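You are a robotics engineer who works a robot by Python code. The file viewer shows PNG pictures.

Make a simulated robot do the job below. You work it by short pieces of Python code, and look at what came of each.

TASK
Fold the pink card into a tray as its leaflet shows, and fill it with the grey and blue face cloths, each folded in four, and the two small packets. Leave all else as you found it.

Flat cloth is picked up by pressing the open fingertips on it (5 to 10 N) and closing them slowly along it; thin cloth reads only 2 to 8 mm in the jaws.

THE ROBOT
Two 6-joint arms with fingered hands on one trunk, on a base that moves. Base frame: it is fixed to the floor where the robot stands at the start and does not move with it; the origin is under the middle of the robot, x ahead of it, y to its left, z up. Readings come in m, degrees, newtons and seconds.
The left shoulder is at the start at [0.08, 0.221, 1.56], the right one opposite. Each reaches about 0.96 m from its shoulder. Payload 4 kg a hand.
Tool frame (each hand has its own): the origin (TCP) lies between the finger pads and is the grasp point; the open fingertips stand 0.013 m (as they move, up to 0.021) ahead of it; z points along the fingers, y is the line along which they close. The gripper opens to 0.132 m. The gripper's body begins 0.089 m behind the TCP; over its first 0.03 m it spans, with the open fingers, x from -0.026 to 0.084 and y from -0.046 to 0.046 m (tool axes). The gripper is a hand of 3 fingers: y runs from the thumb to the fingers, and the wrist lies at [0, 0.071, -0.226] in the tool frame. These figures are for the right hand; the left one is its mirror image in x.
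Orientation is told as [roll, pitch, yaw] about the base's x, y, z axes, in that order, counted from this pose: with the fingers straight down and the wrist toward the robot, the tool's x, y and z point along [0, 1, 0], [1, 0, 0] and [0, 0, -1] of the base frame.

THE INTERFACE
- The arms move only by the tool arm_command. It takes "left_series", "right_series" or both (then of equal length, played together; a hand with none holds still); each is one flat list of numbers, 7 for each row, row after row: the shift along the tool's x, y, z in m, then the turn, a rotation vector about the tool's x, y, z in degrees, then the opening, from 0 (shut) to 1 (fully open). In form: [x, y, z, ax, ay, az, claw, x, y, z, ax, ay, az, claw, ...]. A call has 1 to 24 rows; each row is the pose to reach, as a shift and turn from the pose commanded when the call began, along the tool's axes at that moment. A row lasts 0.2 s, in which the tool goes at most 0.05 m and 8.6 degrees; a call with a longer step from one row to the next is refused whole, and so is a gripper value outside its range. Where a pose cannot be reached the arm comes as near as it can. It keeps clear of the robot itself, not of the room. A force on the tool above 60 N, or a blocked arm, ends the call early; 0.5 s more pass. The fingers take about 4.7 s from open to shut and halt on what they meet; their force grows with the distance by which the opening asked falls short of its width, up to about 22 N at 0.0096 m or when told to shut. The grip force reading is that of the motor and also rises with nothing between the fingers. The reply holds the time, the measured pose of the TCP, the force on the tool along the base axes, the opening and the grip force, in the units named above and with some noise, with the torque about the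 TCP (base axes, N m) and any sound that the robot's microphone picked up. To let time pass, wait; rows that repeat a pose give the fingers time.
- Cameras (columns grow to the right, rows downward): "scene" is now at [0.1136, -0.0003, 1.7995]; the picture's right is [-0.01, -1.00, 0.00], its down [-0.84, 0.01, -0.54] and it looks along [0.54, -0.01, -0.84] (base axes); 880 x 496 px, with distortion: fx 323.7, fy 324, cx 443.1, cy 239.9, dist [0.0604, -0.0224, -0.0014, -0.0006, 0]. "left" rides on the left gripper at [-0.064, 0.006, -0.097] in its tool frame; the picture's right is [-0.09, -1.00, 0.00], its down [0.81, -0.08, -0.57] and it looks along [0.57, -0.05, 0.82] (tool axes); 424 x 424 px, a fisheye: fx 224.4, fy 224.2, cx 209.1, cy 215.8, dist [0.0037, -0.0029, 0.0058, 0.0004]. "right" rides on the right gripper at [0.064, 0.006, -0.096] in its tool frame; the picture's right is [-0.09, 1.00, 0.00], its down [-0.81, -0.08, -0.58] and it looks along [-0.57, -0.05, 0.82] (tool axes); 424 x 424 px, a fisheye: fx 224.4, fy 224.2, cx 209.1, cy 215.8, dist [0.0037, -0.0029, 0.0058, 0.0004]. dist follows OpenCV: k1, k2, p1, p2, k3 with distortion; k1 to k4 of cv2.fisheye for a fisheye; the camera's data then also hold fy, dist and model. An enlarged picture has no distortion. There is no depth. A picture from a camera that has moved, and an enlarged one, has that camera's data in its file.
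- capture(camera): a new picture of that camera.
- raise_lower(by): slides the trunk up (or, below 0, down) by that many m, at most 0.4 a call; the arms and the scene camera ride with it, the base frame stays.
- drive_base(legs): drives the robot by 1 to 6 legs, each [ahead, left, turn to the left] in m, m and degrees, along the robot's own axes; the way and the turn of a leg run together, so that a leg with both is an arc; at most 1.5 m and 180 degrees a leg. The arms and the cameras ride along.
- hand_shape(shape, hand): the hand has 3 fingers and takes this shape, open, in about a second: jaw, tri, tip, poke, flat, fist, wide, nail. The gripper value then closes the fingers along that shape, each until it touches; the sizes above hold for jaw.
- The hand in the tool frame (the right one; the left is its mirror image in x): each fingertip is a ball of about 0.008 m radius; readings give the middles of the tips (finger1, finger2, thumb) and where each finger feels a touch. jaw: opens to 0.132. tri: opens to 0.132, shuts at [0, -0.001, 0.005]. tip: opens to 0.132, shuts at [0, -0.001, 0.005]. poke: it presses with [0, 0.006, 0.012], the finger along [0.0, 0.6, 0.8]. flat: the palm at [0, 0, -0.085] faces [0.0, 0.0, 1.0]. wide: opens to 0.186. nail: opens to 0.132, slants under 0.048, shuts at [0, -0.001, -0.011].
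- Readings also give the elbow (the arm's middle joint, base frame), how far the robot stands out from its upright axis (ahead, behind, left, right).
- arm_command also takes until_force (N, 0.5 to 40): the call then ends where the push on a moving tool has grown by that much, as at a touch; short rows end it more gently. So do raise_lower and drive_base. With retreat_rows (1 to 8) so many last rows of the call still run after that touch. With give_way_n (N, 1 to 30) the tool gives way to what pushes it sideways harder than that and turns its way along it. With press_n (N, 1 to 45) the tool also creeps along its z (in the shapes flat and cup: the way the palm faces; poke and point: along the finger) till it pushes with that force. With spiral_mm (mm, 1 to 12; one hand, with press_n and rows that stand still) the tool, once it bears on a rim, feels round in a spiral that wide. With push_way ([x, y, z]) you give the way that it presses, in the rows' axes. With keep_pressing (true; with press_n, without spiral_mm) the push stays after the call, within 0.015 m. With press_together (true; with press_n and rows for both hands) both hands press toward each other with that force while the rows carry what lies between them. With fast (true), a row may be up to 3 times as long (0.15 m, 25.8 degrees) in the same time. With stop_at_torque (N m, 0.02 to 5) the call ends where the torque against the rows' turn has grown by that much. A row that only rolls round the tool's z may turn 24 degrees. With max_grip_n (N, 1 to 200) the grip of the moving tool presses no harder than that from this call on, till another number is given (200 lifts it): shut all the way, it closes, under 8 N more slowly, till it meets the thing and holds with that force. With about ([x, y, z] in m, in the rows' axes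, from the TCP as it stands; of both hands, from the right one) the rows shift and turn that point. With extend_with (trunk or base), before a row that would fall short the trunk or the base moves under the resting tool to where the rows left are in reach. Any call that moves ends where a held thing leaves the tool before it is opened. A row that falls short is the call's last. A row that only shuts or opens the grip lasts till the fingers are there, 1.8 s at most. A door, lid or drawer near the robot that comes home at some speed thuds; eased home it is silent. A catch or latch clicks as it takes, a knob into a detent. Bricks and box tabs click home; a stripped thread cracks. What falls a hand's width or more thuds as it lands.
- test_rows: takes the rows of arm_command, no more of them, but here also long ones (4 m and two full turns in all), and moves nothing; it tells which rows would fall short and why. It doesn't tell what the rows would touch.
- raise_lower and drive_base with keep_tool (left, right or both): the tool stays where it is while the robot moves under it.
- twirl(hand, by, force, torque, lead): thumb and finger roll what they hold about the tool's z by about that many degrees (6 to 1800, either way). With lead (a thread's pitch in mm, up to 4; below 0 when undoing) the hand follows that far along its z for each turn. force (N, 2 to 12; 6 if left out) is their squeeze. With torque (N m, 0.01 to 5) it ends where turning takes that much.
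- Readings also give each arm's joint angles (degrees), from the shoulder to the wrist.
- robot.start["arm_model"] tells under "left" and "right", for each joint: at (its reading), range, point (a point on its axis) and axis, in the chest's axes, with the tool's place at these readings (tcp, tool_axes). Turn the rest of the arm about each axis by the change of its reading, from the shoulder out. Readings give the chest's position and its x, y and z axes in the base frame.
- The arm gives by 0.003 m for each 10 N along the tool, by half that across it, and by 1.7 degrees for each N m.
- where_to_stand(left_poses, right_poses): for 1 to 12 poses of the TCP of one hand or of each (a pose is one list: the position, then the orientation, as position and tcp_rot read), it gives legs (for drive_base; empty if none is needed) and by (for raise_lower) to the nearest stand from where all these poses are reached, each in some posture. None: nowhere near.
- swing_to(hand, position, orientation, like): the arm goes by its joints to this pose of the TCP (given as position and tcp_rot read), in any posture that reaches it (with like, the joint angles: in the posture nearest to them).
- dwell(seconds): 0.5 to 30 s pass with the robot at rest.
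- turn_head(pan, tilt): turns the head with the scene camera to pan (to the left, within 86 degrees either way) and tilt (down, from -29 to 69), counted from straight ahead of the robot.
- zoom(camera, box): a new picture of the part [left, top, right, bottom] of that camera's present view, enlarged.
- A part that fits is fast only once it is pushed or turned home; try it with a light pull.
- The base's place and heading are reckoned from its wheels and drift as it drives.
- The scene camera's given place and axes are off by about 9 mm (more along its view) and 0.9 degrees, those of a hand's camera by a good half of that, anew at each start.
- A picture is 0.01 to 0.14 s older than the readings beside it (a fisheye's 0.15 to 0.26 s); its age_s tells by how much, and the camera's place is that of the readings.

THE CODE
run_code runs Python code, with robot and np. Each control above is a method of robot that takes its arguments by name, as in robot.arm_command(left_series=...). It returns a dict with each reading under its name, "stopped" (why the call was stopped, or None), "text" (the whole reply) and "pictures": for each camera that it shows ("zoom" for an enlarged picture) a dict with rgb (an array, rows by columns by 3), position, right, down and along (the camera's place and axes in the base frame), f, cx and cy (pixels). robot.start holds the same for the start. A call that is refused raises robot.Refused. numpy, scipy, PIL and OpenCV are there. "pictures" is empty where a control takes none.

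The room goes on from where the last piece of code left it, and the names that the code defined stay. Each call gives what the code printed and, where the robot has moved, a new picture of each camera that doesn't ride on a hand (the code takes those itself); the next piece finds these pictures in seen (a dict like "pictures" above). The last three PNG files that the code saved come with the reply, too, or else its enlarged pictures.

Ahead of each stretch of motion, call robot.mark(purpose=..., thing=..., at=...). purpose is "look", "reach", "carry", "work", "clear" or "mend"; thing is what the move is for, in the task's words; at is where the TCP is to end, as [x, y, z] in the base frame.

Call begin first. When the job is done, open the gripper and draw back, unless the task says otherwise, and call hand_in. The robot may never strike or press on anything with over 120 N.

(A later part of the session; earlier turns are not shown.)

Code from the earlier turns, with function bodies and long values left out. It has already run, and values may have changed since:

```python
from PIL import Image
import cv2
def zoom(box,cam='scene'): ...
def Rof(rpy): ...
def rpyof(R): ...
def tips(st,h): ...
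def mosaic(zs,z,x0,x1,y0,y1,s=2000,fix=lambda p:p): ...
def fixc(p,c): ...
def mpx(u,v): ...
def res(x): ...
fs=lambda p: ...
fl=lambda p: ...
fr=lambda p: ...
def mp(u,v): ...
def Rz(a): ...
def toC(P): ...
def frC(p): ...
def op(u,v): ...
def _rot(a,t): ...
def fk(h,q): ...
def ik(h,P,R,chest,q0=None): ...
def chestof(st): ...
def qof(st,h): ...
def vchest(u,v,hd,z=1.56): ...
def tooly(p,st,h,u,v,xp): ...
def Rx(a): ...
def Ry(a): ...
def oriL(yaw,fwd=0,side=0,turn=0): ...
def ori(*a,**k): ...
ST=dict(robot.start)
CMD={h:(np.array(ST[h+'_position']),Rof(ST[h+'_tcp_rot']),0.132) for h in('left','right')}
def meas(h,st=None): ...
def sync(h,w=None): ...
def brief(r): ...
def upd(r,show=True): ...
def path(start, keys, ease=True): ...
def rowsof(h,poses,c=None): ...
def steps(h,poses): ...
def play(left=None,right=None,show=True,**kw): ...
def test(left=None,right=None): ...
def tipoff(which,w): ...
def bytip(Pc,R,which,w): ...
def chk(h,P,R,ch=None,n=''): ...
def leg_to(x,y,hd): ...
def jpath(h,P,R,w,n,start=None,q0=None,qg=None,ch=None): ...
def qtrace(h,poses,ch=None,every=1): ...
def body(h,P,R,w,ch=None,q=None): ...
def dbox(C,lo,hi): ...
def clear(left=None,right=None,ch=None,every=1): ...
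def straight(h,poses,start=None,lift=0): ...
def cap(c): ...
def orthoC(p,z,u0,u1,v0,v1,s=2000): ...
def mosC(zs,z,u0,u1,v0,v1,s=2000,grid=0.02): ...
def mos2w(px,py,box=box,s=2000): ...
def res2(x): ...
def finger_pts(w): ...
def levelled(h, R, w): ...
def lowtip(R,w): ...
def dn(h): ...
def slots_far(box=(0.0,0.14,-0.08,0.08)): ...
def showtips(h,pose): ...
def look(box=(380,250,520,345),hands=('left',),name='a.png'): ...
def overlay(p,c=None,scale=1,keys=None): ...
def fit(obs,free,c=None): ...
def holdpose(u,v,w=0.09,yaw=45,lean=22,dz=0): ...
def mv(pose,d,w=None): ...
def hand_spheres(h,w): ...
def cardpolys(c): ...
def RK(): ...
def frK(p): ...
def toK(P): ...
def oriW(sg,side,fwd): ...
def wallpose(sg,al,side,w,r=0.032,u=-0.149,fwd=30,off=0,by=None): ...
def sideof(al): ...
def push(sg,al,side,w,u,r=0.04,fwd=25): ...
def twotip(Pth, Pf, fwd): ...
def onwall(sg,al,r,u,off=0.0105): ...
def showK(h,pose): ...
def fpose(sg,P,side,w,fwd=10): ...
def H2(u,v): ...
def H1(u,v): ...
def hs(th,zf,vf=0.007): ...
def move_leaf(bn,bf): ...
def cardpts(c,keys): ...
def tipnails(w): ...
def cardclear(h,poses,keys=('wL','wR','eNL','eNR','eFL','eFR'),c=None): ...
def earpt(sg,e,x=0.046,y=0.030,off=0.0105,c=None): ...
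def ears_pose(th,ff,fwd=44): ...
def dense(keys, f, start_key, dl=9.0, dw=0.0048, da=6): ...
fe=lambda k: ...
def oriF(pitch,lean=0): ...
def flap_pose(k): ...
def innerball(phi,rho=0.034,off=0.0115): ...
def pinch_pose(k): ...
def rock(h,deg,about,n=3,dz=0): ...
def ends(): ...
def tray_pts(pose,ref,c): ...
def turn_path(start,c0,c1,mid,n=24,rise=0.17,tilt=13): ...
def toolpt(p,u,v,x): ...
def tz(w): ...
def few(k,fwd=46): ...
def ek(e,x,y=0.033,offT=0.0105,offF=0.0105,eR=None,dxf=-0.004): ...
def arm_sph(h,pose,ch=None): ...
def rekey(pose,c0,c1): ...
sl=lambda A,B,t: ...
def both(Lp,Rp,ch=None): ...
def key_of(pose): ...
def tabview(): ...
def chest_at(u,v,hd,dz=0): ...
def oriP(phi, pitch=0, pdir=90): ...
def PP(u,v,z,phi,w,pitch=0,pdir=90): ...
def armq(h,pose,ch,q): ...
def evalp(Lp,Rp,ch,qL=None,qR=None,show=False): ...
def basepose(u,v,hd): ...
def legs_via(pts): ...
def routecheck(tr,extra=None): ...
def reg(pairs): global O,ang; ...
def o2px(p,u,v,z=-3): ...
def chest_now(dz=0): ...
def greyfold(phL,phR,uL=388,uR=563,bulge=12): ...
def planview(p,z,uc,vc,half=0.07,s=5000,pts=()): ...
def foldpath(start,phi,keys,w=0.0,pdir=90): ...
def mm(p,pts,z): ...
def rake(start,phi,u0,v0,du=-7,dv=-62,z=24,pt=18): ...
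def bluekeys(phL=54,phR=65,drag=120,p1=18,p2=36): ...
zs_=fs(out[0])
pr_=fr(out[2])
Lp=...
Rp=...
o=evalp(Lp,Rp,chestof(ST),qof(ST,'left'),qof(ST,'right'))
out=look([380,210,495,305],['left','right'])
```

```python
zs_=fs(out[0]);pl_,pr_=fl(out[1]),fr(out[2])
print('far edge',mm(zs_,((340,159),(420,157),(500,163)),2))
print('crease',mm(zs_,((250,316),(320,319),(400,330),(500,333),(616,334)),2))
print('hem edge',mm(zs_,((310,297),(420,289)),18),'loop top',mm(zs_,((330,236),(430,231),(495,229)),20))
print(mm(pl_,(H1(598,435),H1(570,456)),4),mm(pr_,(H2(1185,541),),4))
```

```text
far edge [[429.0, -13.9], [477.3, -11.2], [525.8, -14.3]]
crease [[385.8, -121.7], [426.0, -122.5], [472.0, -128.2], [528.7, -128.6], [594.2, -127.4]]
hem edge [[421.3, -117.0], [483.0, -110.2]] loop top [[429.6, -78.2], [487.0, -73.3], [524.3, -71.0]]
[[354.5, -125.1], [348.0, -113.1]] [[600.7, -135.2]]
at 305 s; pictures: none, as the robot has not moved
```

```python
def rake2(start,phi,u0,v0):
    return path(start,[(*PP(u0,v0+6,25,phi,0.016,18),2),(*PP(u0+2,v0+28,29,phi,0.026,21),3),(*PP(u0+4,v0+86,32,phi,0.026,31),5),(*PP(u0+6,v0+96,68,phi,0.026,42),3)])
Lr=rake2(CMD['left'],54,395,-82);Rr=rake2(CMD['right'],65,561,-79)
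o=evalp(Lr,Rr,chestof(ST),qof(ST,'left'),qof(ST,'right'));print(o[:,0].round(),o[:,7].round(),o[:,3:5].max(),o[:,2].min(),o[:,5].min(),o[:,9].min())
for p in Lr[1:10:2]: showtips('left',p)
robot.mark(purpose='clear',thing='blue face cloth',at=[float(x) for x in Lr[-1][0]])
if o[:,3:5].max()<2: r=play(Lr,Rr)
sync('left',0.026);sync('right',0.026)
out=look([380,210,495,305],['left','right'])
```

```text
[41. 40. 40. 40. 40. 40. 39. 39. 39. 40. 41. 44. 47.] [-108. -108. -107. -106. -105. -102. -100.  -97.  -94.  -92.  -90.  -89.  -89.] 6.13996751105599e-08 38.233234796860856 54.42274658082757 52.65570648529898
[array([386., -89.,  21.]), array([394., -59.,  30.]), array([413., -72.,  26.])]
[array([385., -79.,  23.]), array([398., -42.,  35.]), array([417., -56.,  30.])]
[array([385., -60.,  23.]), array([400., -21.,  39.]), array([420., -34.,  33.])]
[array([385., -30.,  23.]), array([401.,   8.,  41.]), array([420.,  -5.,  35.])]
[array([387., -10.,  24.]), array([402.,  26.,  45.]), array([422.,  14.,  38.])]
t=307.8 stopped=None
 left C[401.3  11.6  70.6] w=0.0265 F[-0.1 -1.   1.3] g=0.1 q=[-15.  23.  69. -23. -90. -16.]
 right C[567.7  14.6  70.8] w=0.0260 F[0.4 0.5 0.9] g=0.0 q=[-17.  24.  69.  14. -83.  38.]
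  | left joints allow a turn about the tool's z of: [140.0, -190.0]
  | right joints allow a turn about the tool's z of: [110.0, -60.0]
  | stops so far: 1
at 308 s; pictures: scene, a.png, h.png
```

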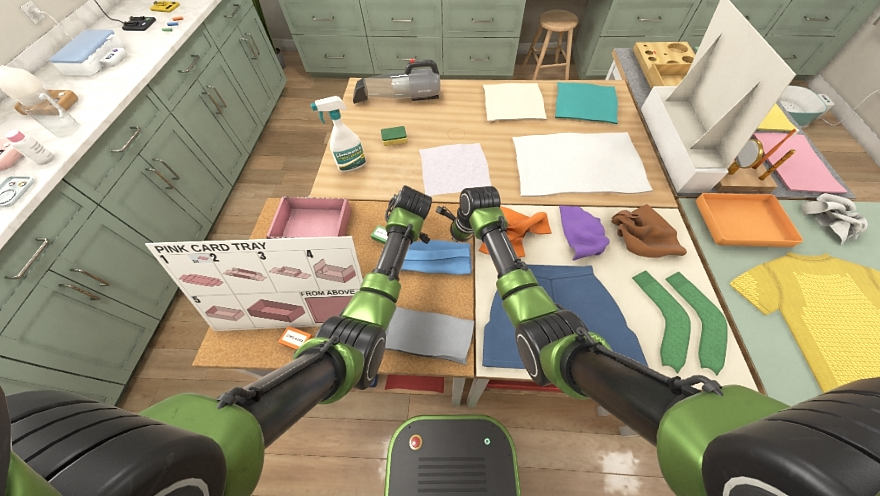

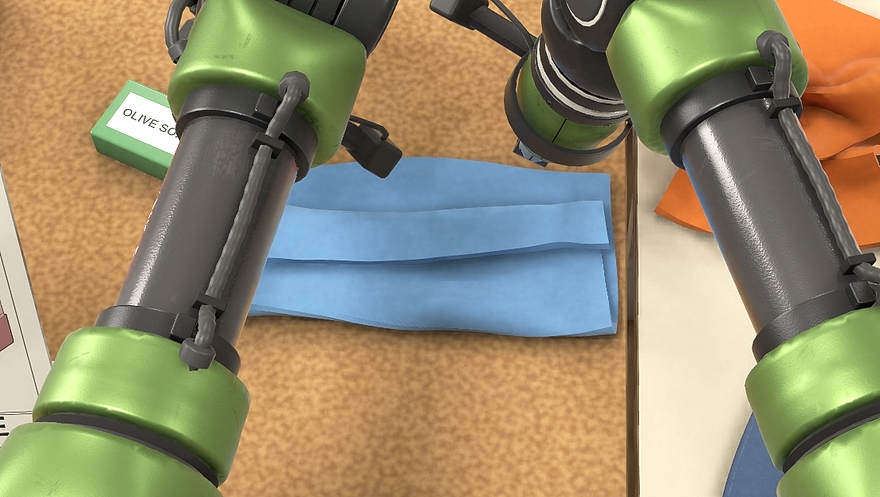

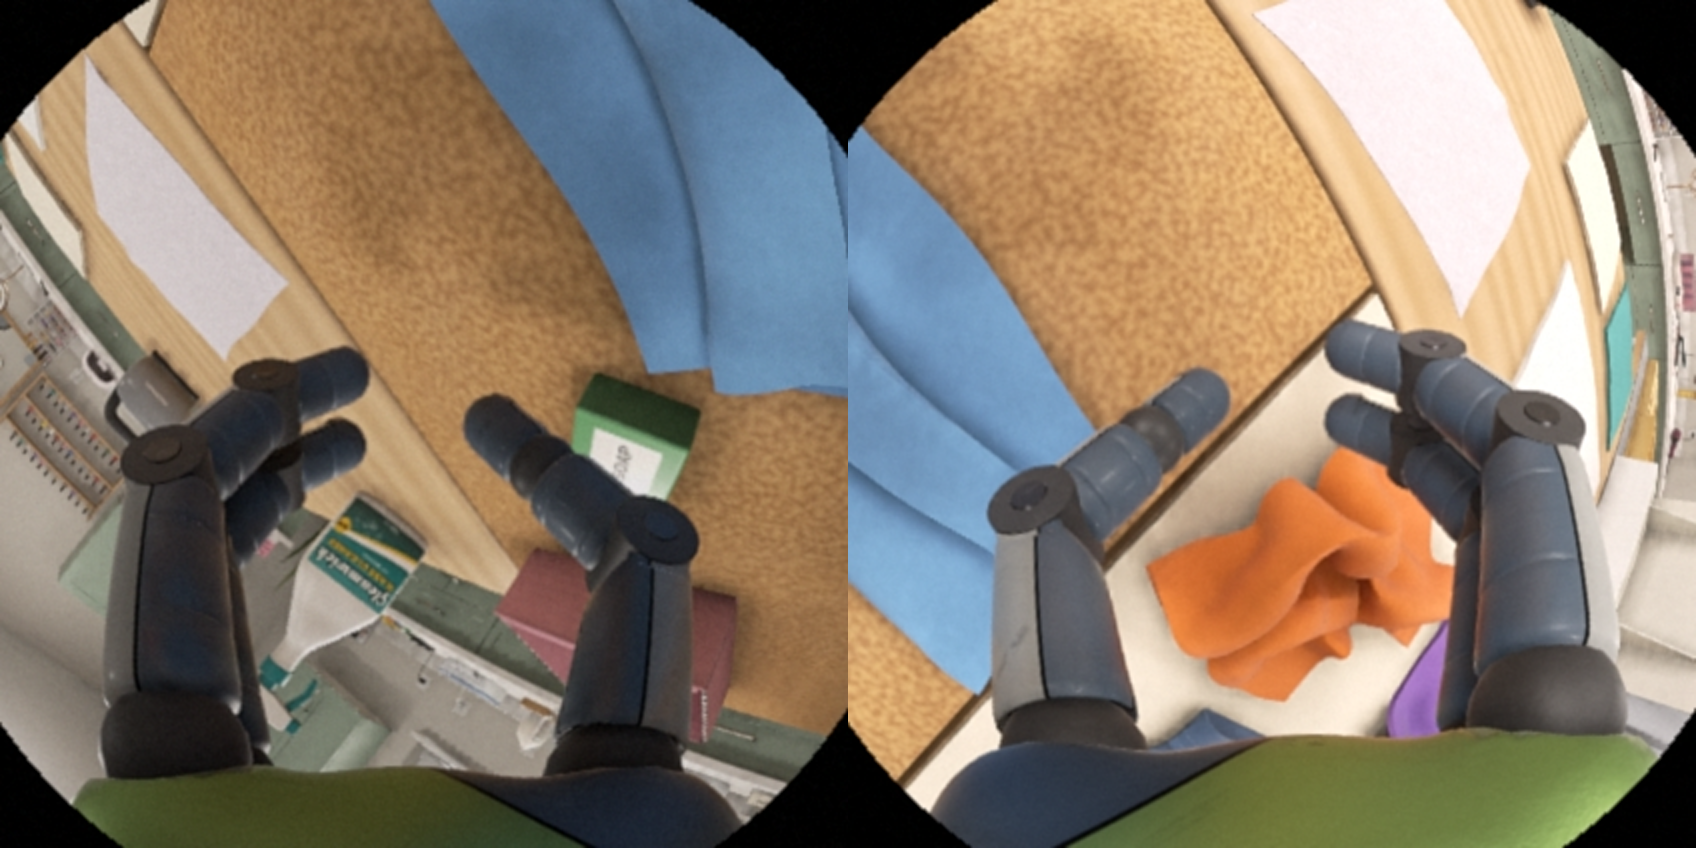

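```python
zs_=fs(out[0]);pl_,pr_=fl(out[1]),fr(out[2])
def curve(p,pts,z): return np.array(mm(p,pts,z))
def zmatch(name,pa,A,pb,B):
    res=[]
    for z in range(-4,32,2):
        a=curve(pa,A,z);b_=curve(pb,B,z);a=a[np.argsort(a[:,0])];res.append((z,np.mean(b_[:,1]-np.interp(b_[:,0],a[:,0],a[:,1]))))
    res=np.array(res);i=np.argsort(res[:,1]);z=np.interp(0,res[i,1],res[i,0]);print(name,'z=%.1f'%z,curve(pb,B,z).tolist(),'slope',np.round(np.polyfit(res[:,0],res[:,1],1)[0],2))
edgeS=[(270,257),(330,259),(400,259),(470,254),(550,242),(608,243)]
zmatch('hem edge R',zs_,edgeS,pr_,[H2(870,490),H2(930,528),H2(990,556)])
zmatch('hem edge L',zs_,edgeS,pl_,[H1(830,150),H1(838,210)])
farS=[(300,165),(340,159),(420,157),(500,163),(560,171),(610,175)]
zmatch('far edge R',zs_,farS,pr_,[H2(900,163),H2(985,270),H2(1060,378)])
zmatch('far edge L',zs_,farS,pl_,[H1(470,55),H1(540,163)])
loopS=[(290,206),(360,211),(430,210),(520,204),(602,201)]
print('loop',curve(zs_,loopS,18).tolist());print('edge',curve(zs_,edgeS,15).tolist())
za=zoom([395,240,480,285]);Image.fromarray(cv2.resize(za['rgb'],None,fx=2,fy=2,interpolation=cv2.INTER_CUBIC)).save('a.png')
zl=zoom([290,60,424,230],'left');zr=zoom([0,100,150,360],'right');Image.fromarray(np.hstack([cv2.resize(a['rgb'],(800,800),interpolation=cv2.INTER_CUBIC) for a in(zl,zr)])).save('b.png')
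```

```text
hem edge R z=20.3 [[513.6, -88.4], [536.5, -83.4], [558.0, -76.9]] slope 0.94
hem edge L z=21.2 [[433.5, -93.9], [420.9, -93.4]] slope 0.65
far edge R z=4.3 [[435.2, -15.4], [488.4, -13.1], [535.7, -16.4]] slope 0.53
far edge L z=30.0 [[475.0, -31.5], [446.0, -33.1]] slope 0.08
loop [[404.3, -57.3], [445.4, -59.6], [486.1, -57.8], [538.3, -52.4], [586.0, -49.1]]
edge [[395.5, -89.9], [430.1, -90.3], [470.3, -89.2], [510.3, -84.8], [556.1, -75.7], [589.4, -75.4]]
at 308 s; pictures: a.png, b.png
```

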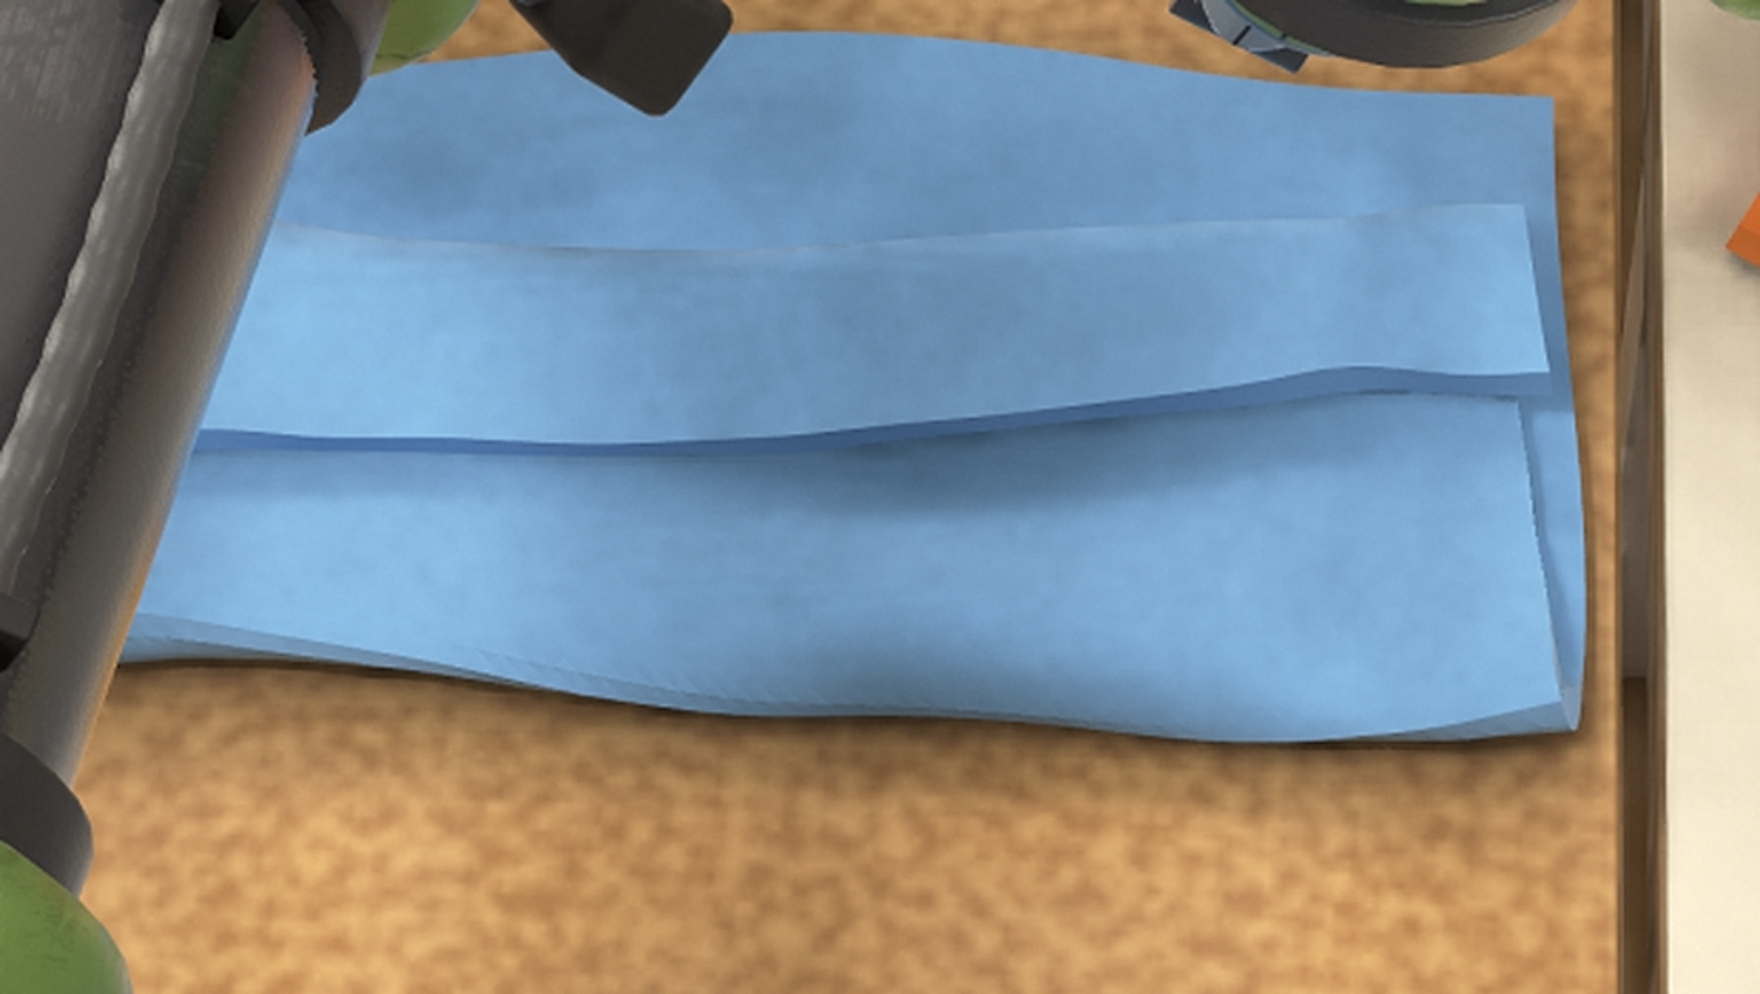

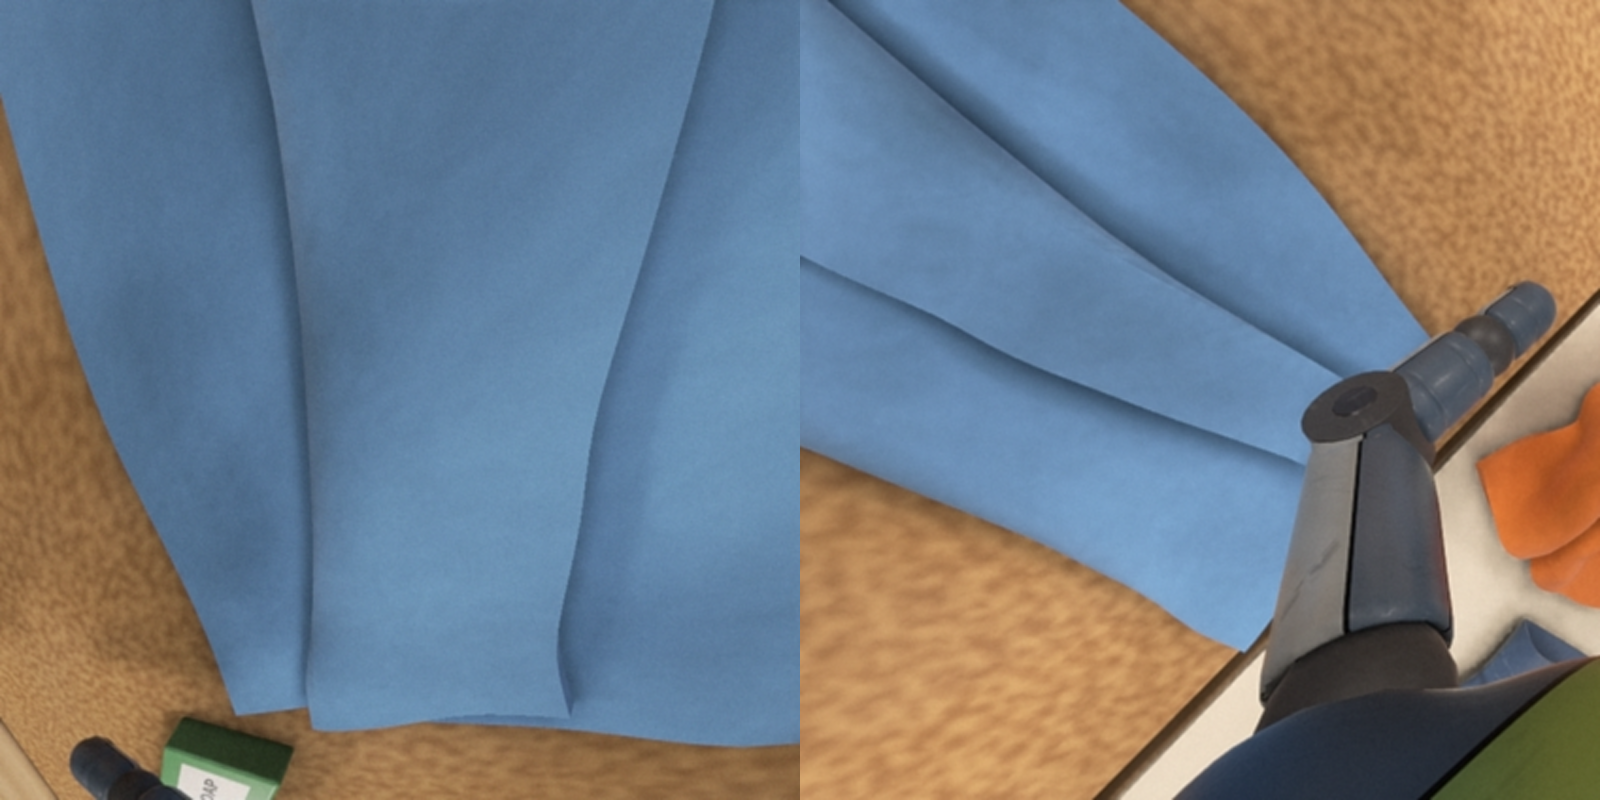

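```python
def TH(u,v,z,phi,w,pitch):
    R=oriP(phi,pitch);return frC([u/1000,v/1000,z/1000])-R@tipoff('thumb',w),R,w
def scoop(start,u,pv,ev,phi):
    K=[(pv+10,52,42,3),(ev-18,46,41,3),(ev-22,28,40,2),(ev-19,20.5,40,1),(ev-7,20.5,40,2),(pv-27,29,40,2),(pv-12,36,40,2),(pv+8,33,40,2),(pv+34,26,40,2),(pv+52,30,42,2),(pv+60,52,44,2)]
    return path(start,[(*TH(u,v,z,phi,0.026,pt),n) for v,z,pt,n in K],ease=False)
Ls=scoop(CMD['left'],394,-59,-89,58);Rs=scoop(CMD['right'],552,-54,-76,67)
o=evalp(Ls,Rs,chestof(ST),qof(ST,'left'),qof(ST,'right'));print(len(Ls),steps('left',Ls),o[:,0].round(),o[:,3:5].max(),o[:,2].min(),o[:,5].min(),o[:,9].min())
for h,p in(('left',Ls[8]),('right',Rs[8])):
    S=hand_spheres(h,0.026);C=toC(p[0]+S[:,:3]@p[1].T);i=np.argsort(C[:,2]-S[:,3])[:4];print(h,np.c_[C[i]*1000,(C[i,2]-S[i,3])*1000].round().tolist())
robot.mark(purpose='mend',thing='blue face cloth',at=[float(x) for x in Ls[-1][0]])
if o[:,3:5].max()<2 and o[:,2].min()>10: r=play(Ls[:11],Rs[:11])
print((toC(tips(ST,'left'))*1000).round(1)[2],(toC(tips(ST,'right'))*1000).round(1)[2])
out=look([380,210,495,305],['left','right'])
```

```text
23 (np.float64(0.0232242421543622), np.float64(1.400811470276897)) [50. 53. 57. 61. 63. 56. 56. 58. 61. 63. 64. 62. 61. 60. 59. 57. 54. 50. 49. 47. 46. 47. 48.] 8.685466525354214e-08 28.820098269926063 64.90110190259144 62.674016137862615
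left [[395.0, -107.0, 20.0, 12.0], [392.0, -113.0, 23.0, 14.0], [390.0, -120.0, 25.0, 16.0], [388.0, -126.0, 27.0, 18.0]]
right [[552.0, -94.0, 20.0, 12.0], [551.0, -100.0, 22.0, 14.0], [549.0, -107.0, 24.0, 16.0], [547.0, -114.0, 27.0, 17.0]]
t=310.6 stopped=None
 left C[406.5 -83.7  35.8] w=0.0265 F[-0.1 -1.4  1. ] g=0.0 q=[-17.   9.  84. -20. -93. -11.]
 right C[560.8 -70.2  37.2] w=0.0260 F[ 0.3 -0.   0.8] g=0.1 q=[-21.  12.  80.  12. -84.  41.]
  | left joints allow a turn about the tool's z of: [150.0, -190.0]
  | right joints allow a turn about the tool's z of: [110.0, -50.0]
  | stops so far: 1
[395.3 -95.2  20.8] [552.8 -82.4  20.8]
at 311 s; pictures: scene, a.png, h.png
```

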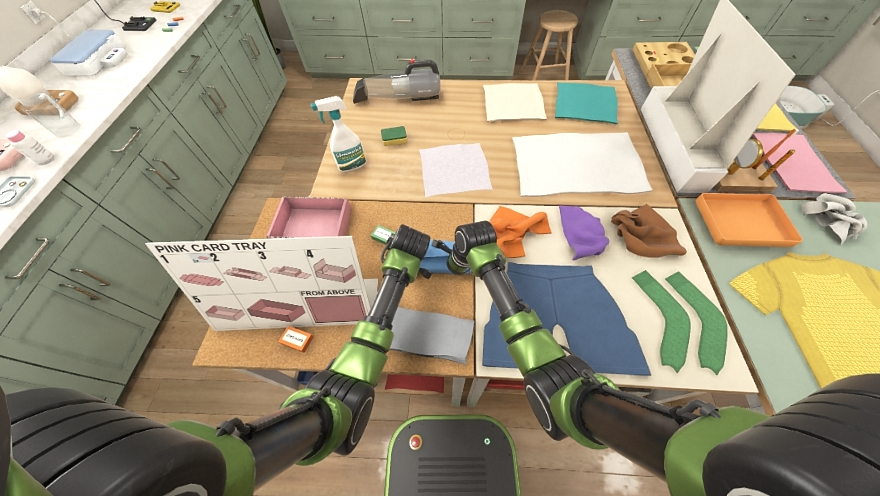

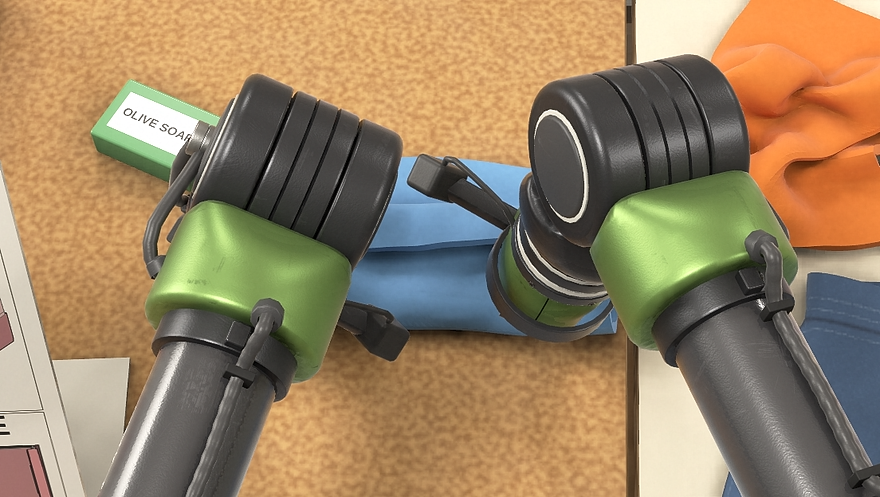

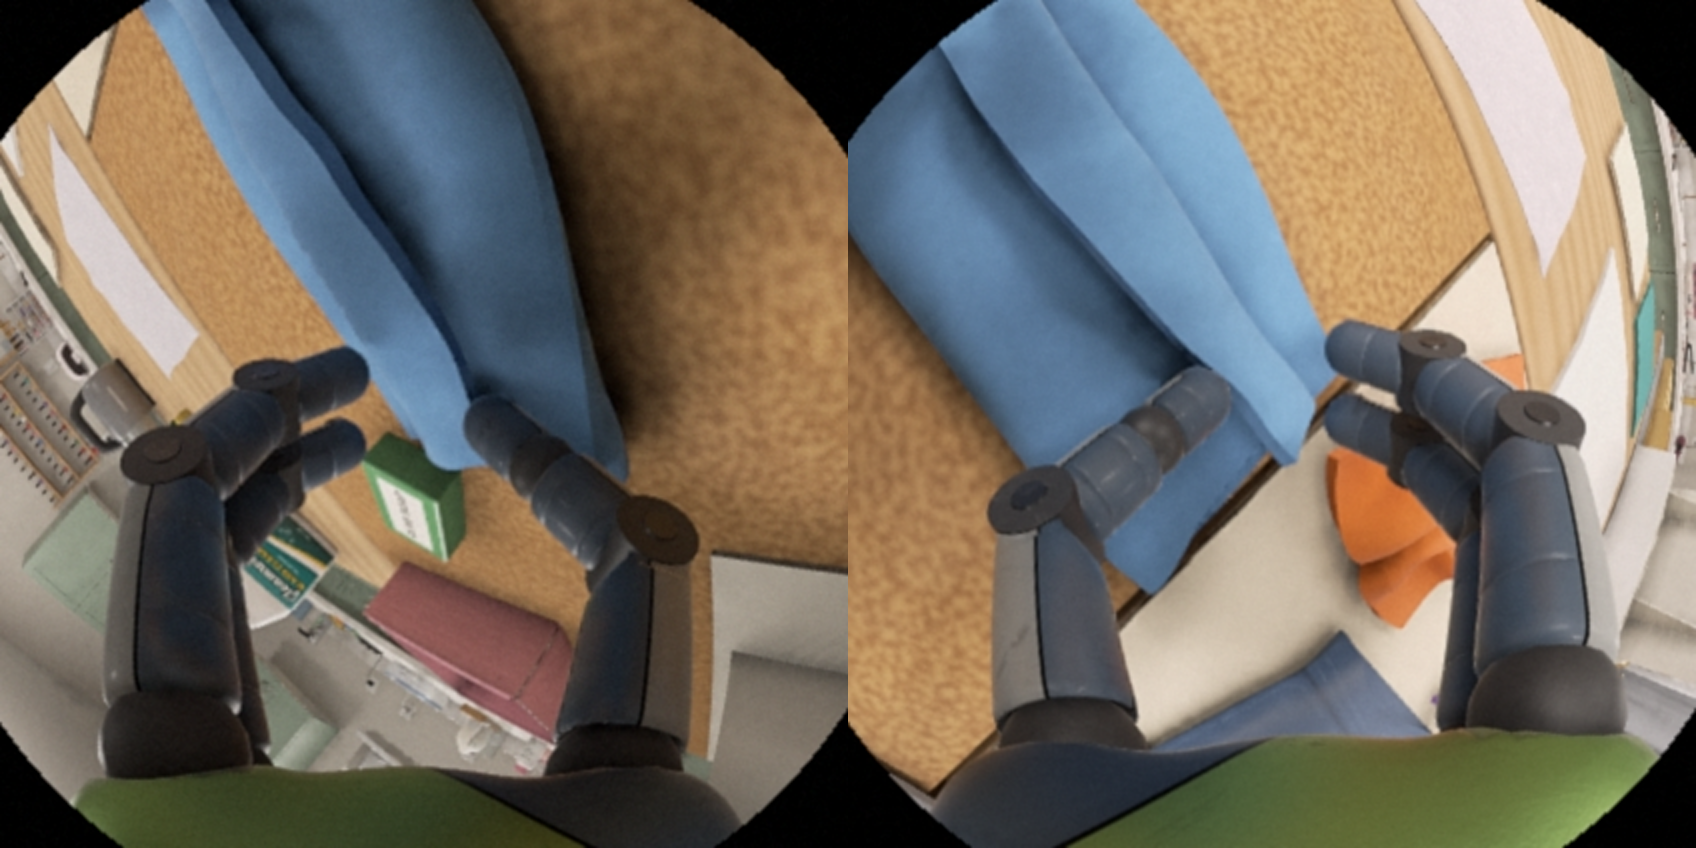

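```python
r=play(Ls[11:],Rs[11:])
out=look([380,210,495,305],['left','right'])
```

```text
t=313.6 stopped=None
 left C[405.6  11.4  68.5] w=0.0265 F[-0.1 -1.5  1.5] g=0.1 q=[-15.  22.  70. -21. -88. -12.]
 right C[560.2  17.3  69.5] w=0.0260 F[0.5 0.7 0.8] g=0.0 q=[-18.  24.  68.  12. -81.  37.]
  | left joints allow a turn about the tool's z of: [150.0, -190.0]
  | right joints allow a turn about the tool's z of: [110.0, -50.0]
  | stops so far: 1
at 314 s; pictures: scene, a.png, h.png
```

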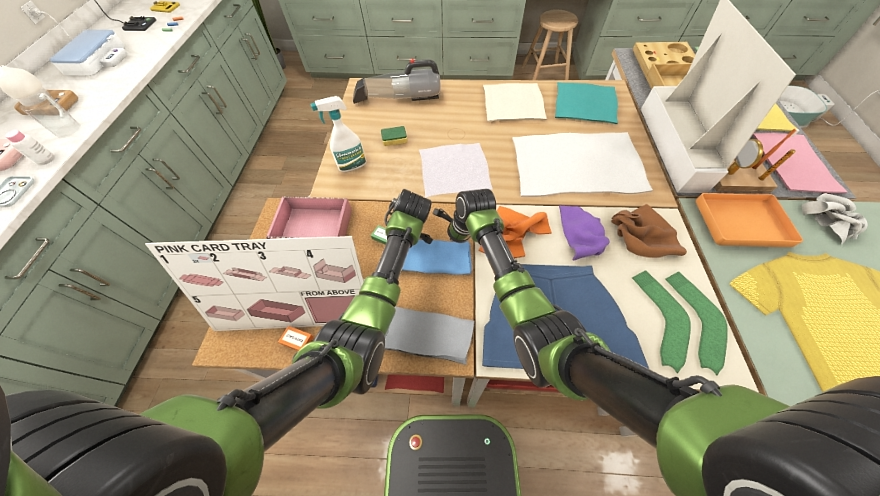

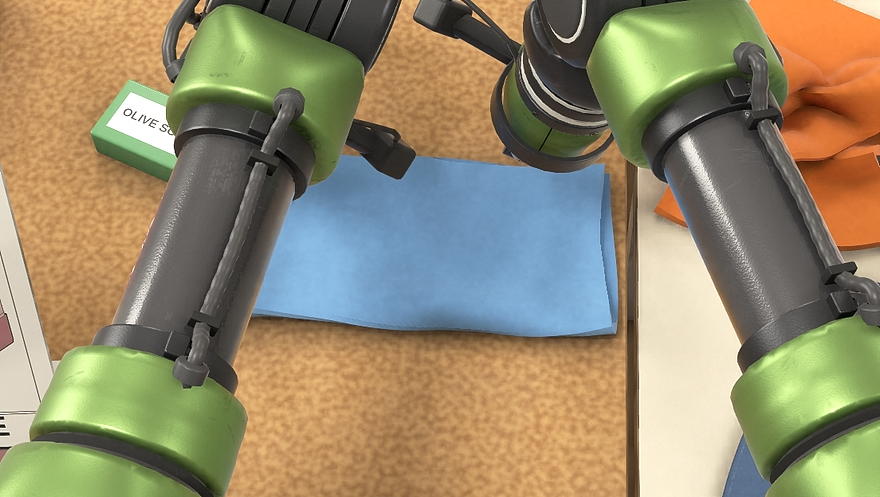

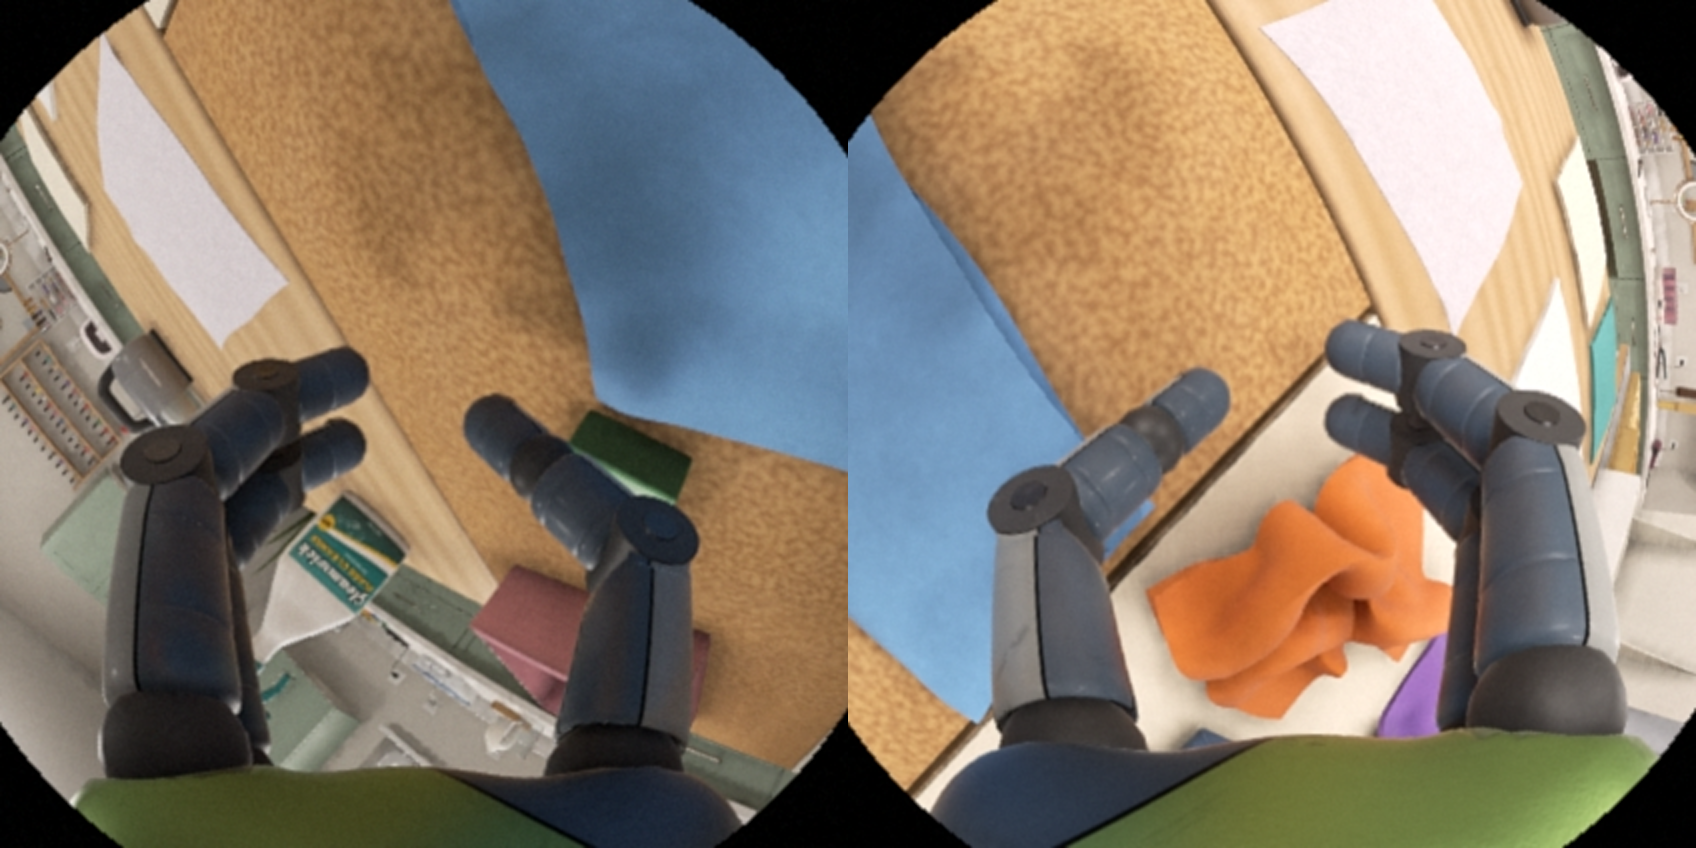

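```python
sync('left',0.026);sync('right',0.026)
zs_=fs(out[0]);pl_,pr_=fl(out[1]),fr(out[2])
print('blue right top',mm(zs_,((604,165),(601,245),(612,325)),11),'bottom',mm(zs_,((610,175),(618,290)),4))
print('blue left',mm(pl_,(H1(597,400),H1(700,433),H1(846,470)),10),'far',mm(zs_,((430,157),),10),'crease',mm(zs_,((430,331),),4))
W2=0.064
PB=PP(474,-71,28,0,W2);PG=PP(479,-307,28,-8,W2)
Lp=path(CMD['left'],[(*PP(435,-20,85,35,0.045,24),6),(*PP(470,-66,55,5,W2,3),6),(*PB,3)])
Rp=path(CMD['right'],[(*PP(590,-130,95,45,0.04,28),6),(*PP(520,-285,70,0,0.058,8),6),(*PG,3)])
o=evalp(Lp,Rp,chestof(ST),qof(ST,'left'),qof(ST,'right'),True);print(steps('left',Lp),steps('right',Rp))
```

```text
blue right top [[587.7, -19.8], [585.6, -74.7], [591.4, -126.3]] bottom [[591.6, -22.3], [595.5, -100.1]]
blue left [[368.9, -8.5], [359.8, -46.5], [354.0, -97.9]] far [[483.8, -16.1]] crease [[489.0, -129.3]]
leafL leafR arms eL eR | L q3 q4 q5 q6 | R q3 q4 q5 q6
[[  50  227   31    0    0   69  -22  -90  -14   71   13  -83   39]
 [  54  222   32    0    0   69  -23  -94  -19   78   16  -88   44]
 [  60  216   33    0    0   69  -25  -97  -23   85   18  -92   48]
 [  66  213   36    0    0   68  -27  -99  -28   90   21  -95   53]
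 [  74  213   39    0    0   67  -29 -102  -32   95   24  -97   57]
 [  80  215   45    0    0   65  -31 -104  -36   99   26  -98   62]
 [  84  216   53    0    0   64  -32 -104  -42  103   29  -97   71]
 [  90  201   51    0    0   63  -33 -105  -47  106   30  -94   81]
 [  96  183   49    0    0   61  -34 -105  -52  109   31  -90   92]
 [ 101  165   38    0    0   59  -35 -104  -57  111   31  -85  103]
 [ 106  150   27    0    0   56  -36 -103  -62  111   30  -79  113]
 [ 109  136   19    0    0   52  -37 -101  -66  110   29  -75  122]
 [ 109  122    8    0    0   50  -37 -100  -67  107   29  -72  127]
 [ 110  107    0    0    0   46  -37  -97  -67  103   28  -70  131]
 [ 109   98   -2    0    0   44  -37  -96  -67  101   28  -68  133]]
(np.float64(0.013452943441388842), np.float64(6.46824479641688)) (np.float64(0.035942056386777166), np.float64(8.693700492090416))
at 314 s; pictures: none, as the robot has not moved
```

```python
PB=PP(474,-72,28,0,W2);PG=PP(479,-307,28,172,W2)
Rp=path(CMD['right'],[(*PP(560,-5,80,45,0.036,30),6),(*PP(505,-55,60,12,0.056,8),7),(*PP(476,-71,40,1,W2,1),4),(*PB,2)])
Lp=path(CMD['left'],[(*PP(415,-130,95,85,0.036,34),6),(*PP(455,-265,80,140,0.056,16),7),(*PP(477,-303,45,168,W2,3),4),(*PG,2)])
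o=evalp(Lp,Rp,chestof(ST),qof(ST,'left'),qof(ST,'right'),True);print(steps('left',Lp),steps('right',Rp))
```

```text
leafL leafR arms eL eR | L q3 q4 q5 q6 | R q3 q4 q5 q6
[[  48  229   35    0    0   73  -19  -91  -11   67   13  -82   38]
 [  50  233   41    0    0   80  -16  -97   -8   68   16  -83   42]
 [  51  238   46    0    0   86  -13 -102   -5   68   18  -85   45]
 [  54  236   55    0    0   91  -10 -106   -2   69   21  -86   48]
 [  47  235   66    0    0   95   -6 -110    2   69   23  -87   52]
 [  38  234   77    0    0   99   -3 -112    7   69   26  -87   55]
 [  40  230   83    0    0  101    2 -115   15   69   27  -87   60]
 [  51  223   87    1    0  104    8 -116   25   68   29  -87   66]
 [  56  214   92    2    0  106   14 -116   35   67   31  -86   72]
 [  59  205   92    0    0  108   20 -116   44   66   33  -85   78]
 [  62  197   91    0    0  110   25 -114   53   65   34  -83   83]
 [  65  190   93    0    0  111   30 -111   61   63   36  -81   88]
 [  68  186   94    0    0  112   34 -108   69   62   37  -79   93]
 [  73  179   92    0    0  112   36 -105   77   60   38  -77   97]
 [  76  173   91    0    0  111   37 -101   85   58   38  -75  100]
 [  76  171   91    0    0  110   39  -96   91   56   38  -73  103]
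 [  73  171   91    0    0  108   39  -94   96   54   38  -71  104]
 [  70  171   91    0    0  106   40  -92   98   52   39  -70  104]
 [  68  172   90    0    0  105   40  -91   99   50   39  -70  104]]
(np.float64(0.027876572419525368), np.float64(8.64544356621384)) (np.float64(0.014022610734626252), np.float64(5.922042546581932))
at 314 s; pictures: none, as the robot has not moved
```

```python
Rp=path(CMD['right'],[(*PP(560,-5,80,45,0.036,30),7),(*PP(505,-55,60,12,0.056,8),7),(*PP(476,-71,40,1,W2,1),4),(*PB,2)])
Lp=path(CMD['left'],[(*PP(418,-130,92,88,0.036,38),7),(*PP(455,-265,78,140,0.056,21),7),(*PP(477,-303,45,167,W2,5),4),(*PG,2)])
o=evalp(Lp,Rp,chestof(ST),qof(ST,'left'),qof(ST,'right'));print(o[:,0].round(),o[:,7].round(),o[:,3:5].max(),steps('left',Lp),steps('right',Rp))
print([int(1000*(toC(p[0])[2]+lowtip(p[1],p[2]))) for p in Lp],[int(1000*(toC(p[0])[2]+lowtip(p[1],p[2]))) for p in Rp])
robot.mark(purpose='reach',thing='grey face cloth',at=[float(x) for x in PG[0]])
if o[:,3:5].max()<2 and steps('left',Lp)[1]<8.6:
    r=play(Lp,Rp);sync('left',W2);sync('right',W2)
    out=look([370,215,500,375],['left','right'])
```

```text
[48. 49. 50. 53. 50. 44. 38. 43. 55. 61. 67. 71. 71. 75. 81. 86. 83. 77. 72. 68.] [ -90.  -94.  -98. -101. -104. -106. -108. -110. -111. -111. -110. -108. -106. -103. -101.  -98.  -95.  -93.  -92.  -91.] 5.112135372573783e-07 (np.float64(0.023111503352882805), np.float64(8.19601217708193)) (np.float64(0.014084372274980243), np.float64(5.907355750517096))
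[47, 53, 58, 62, 65, 67, 68, 67, 67, 66, 65, 64, 62, 61, 57, 49, 41, 33, 24, 19] [47, 51, 54, 57, 60, 61, 62, 63, 62, 60, 58, 56, 53, 50, 45, 40, 34, 29, 23, 19]
t=318.0 stopped=None
 left C[ 478.2 -306.1   31. ] w=0.0635 F[0.6 0.4 0.8] g=0.1 q=[-17.  -9. 106.  40. -91.  99.]
 right C[474.6 -71.3  31.7] w=0.0633 F[ 0.1 -0.6  0.5] g=0.1 q=[-21.  32.  52.  38. -70. 105.]
  | left joints allow a turn about the tool's z of: [40.0, -60.0]
  | right joints allow a turn about the tool's z of: [50.0, -40.0]
  | stops so far: 1
at 318 s; pictures: scene, a.png, h.png
```

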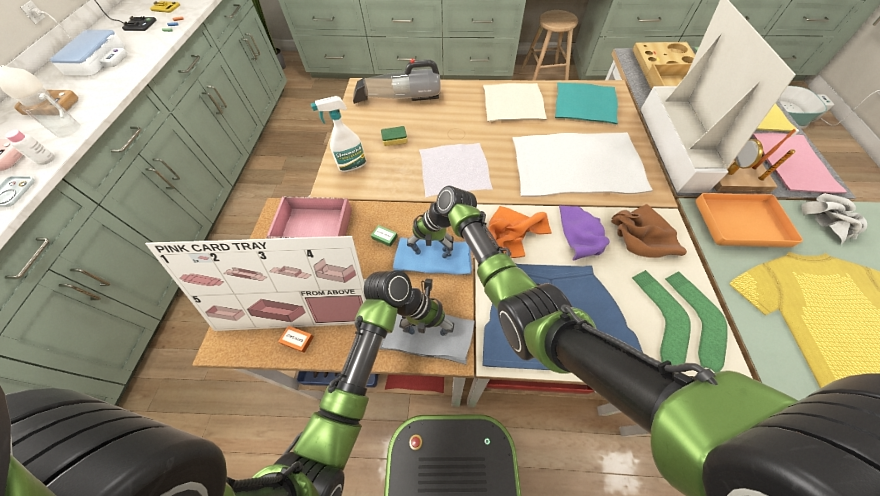

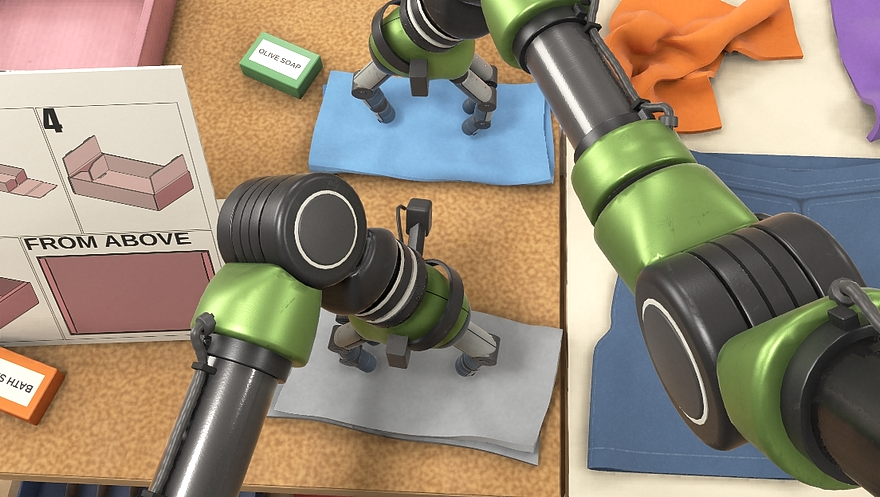

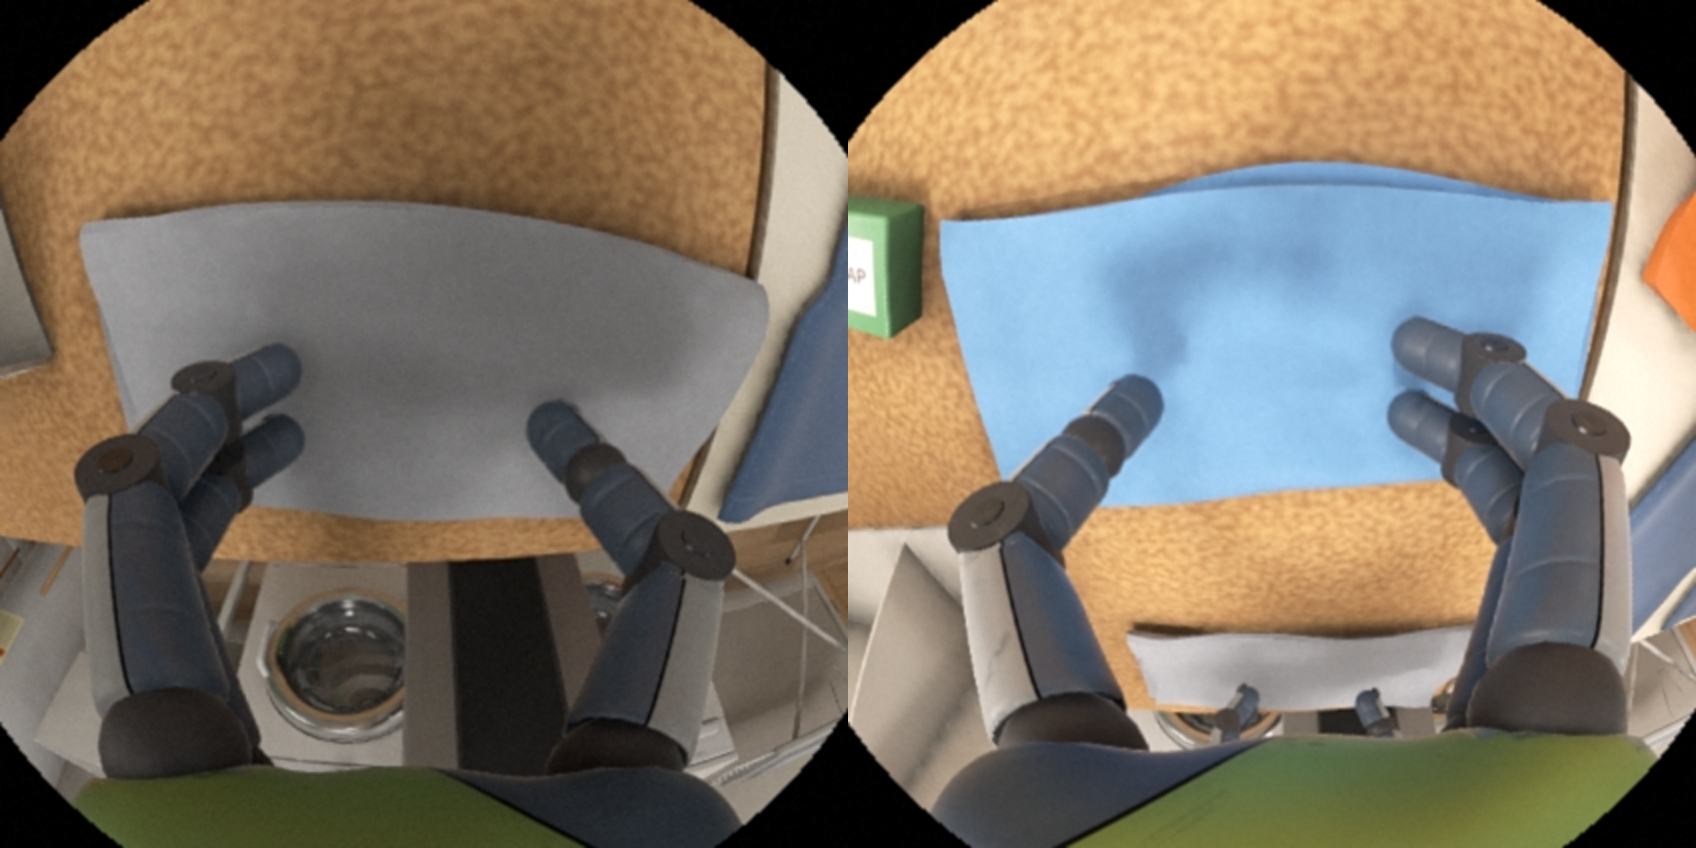

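```python
zs_=fs(out[0]);S0=zs_
print('blue top',mm(zs_,((329,71),(309,166),(550,178)),10),'grey',mm(zs_,((561,329),(538,463),(268,417)),3),mm(zs_,((531,453),(275,410)),10))
Lp=path(CMD['left'],[(*mv(CMD['left'],[0,0,-0.011]),2)]);Rp=path(CMD['right'],[(*mv(CMD['right'],[-0.001,0.002,-0.011]),2)])
robot.mark(purpose='work',thing='grey and blue face cloths',at=[float(x) for x in Lp[-1][0]])
r=play(Lp+[Lp[-1]]*4,Rp+[Rp[-1]]*4,press_n=9);sync('left');sync('right')
print((toC(tips(ST,'left'))*1000).round(1),(toC(tips(ST,'right'))*1000).round(1))
ws=list(np.linspace(W2,0,17)[1:])
r=play([(*CMD['left'][:2],w) for w in ws],[(*CMD['right'][:2],w) for w in ws],press_n=9);sync('left',0.0);sync('right',0.0)
print(ST['left_fingertips'],ST['right_fingertips'])
out=look([370,215,500,375],['left','right'])
```

```text
blue top [[369.4, -11.0], [362.1, -119.3], [590.8, -125.7]] grey [[599.3, -269.0], [578.9, -381.1], [354.5, -351.7]] [[573.0, -375.1], [361.0, -347.6]]
t=319.7 stopped=None
 left C[ 478.3 -306.5   15.7] w=0.0638 F[-1.8  0.2  9.9] g=0.1 q=[-17.  -9. 103.  39. -89.  97.]
 right C[473.2 -69.8  15.8] w=0.0635 F[ 0.4 -3.8  9.3] g=0.0 q=[-21.  34.  46.  39. -67. 102.]
  | left_mean force: [-1.16, 0.54, 8.58]
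  | right_mean force: [-0.21, -3.76, 9.32]
  | left joints allow a turn about the tool's z of: [40.0, -60.0]
  | right joints allow a turn about the tool's z of: [50.0, -30.0]
  | stops so far: 1
[[ 440.3 -289.1   11. ]
 [ 437.2 -312.5   11.5]
 [ 518.5 -312.1   11.3]] [[513.2 -57.9  11.2]
 [512.7 -82.1  10.8]
 [431.9 -69.4  11.1]]
t=325.1 stopped=None
 left C[ 477.8 -306.1   13.4] w=0.0163 F[-3.4  0.1  9.2] g=22.1 q=[-17.  -9. 102.  39. -89.  97.]
 right C[473.9 -68.5  14.6] w=0.0160 F[ 2.6 -0.4  8. ] g=22.0 q=[-21.  34.  46.  40. -66. 101.]
  | left_mean force: [-1.72, 0.61, 8.41]
  | right_mean force: [1.98, -1.45, 8.74]
  | left joints allow a turn about the tool's z of: [40.0, -60.0]
  | right joints allow a turn about the tool's z of: [50.0, -30.0]
  | stops so far: 1
[[-0.0118, 0.012, 0.003], [0.0118, 0.012, 0.0031], [-0.0002, -0.0097, 0.0006]] [[0.0115, 0.0117, 0.0042], [-0.0129, 0.0125, 0.0027], [0.0003, -0.0109, 0.0003]]
at 325 s; pictures: scene, a.png, h.png
```

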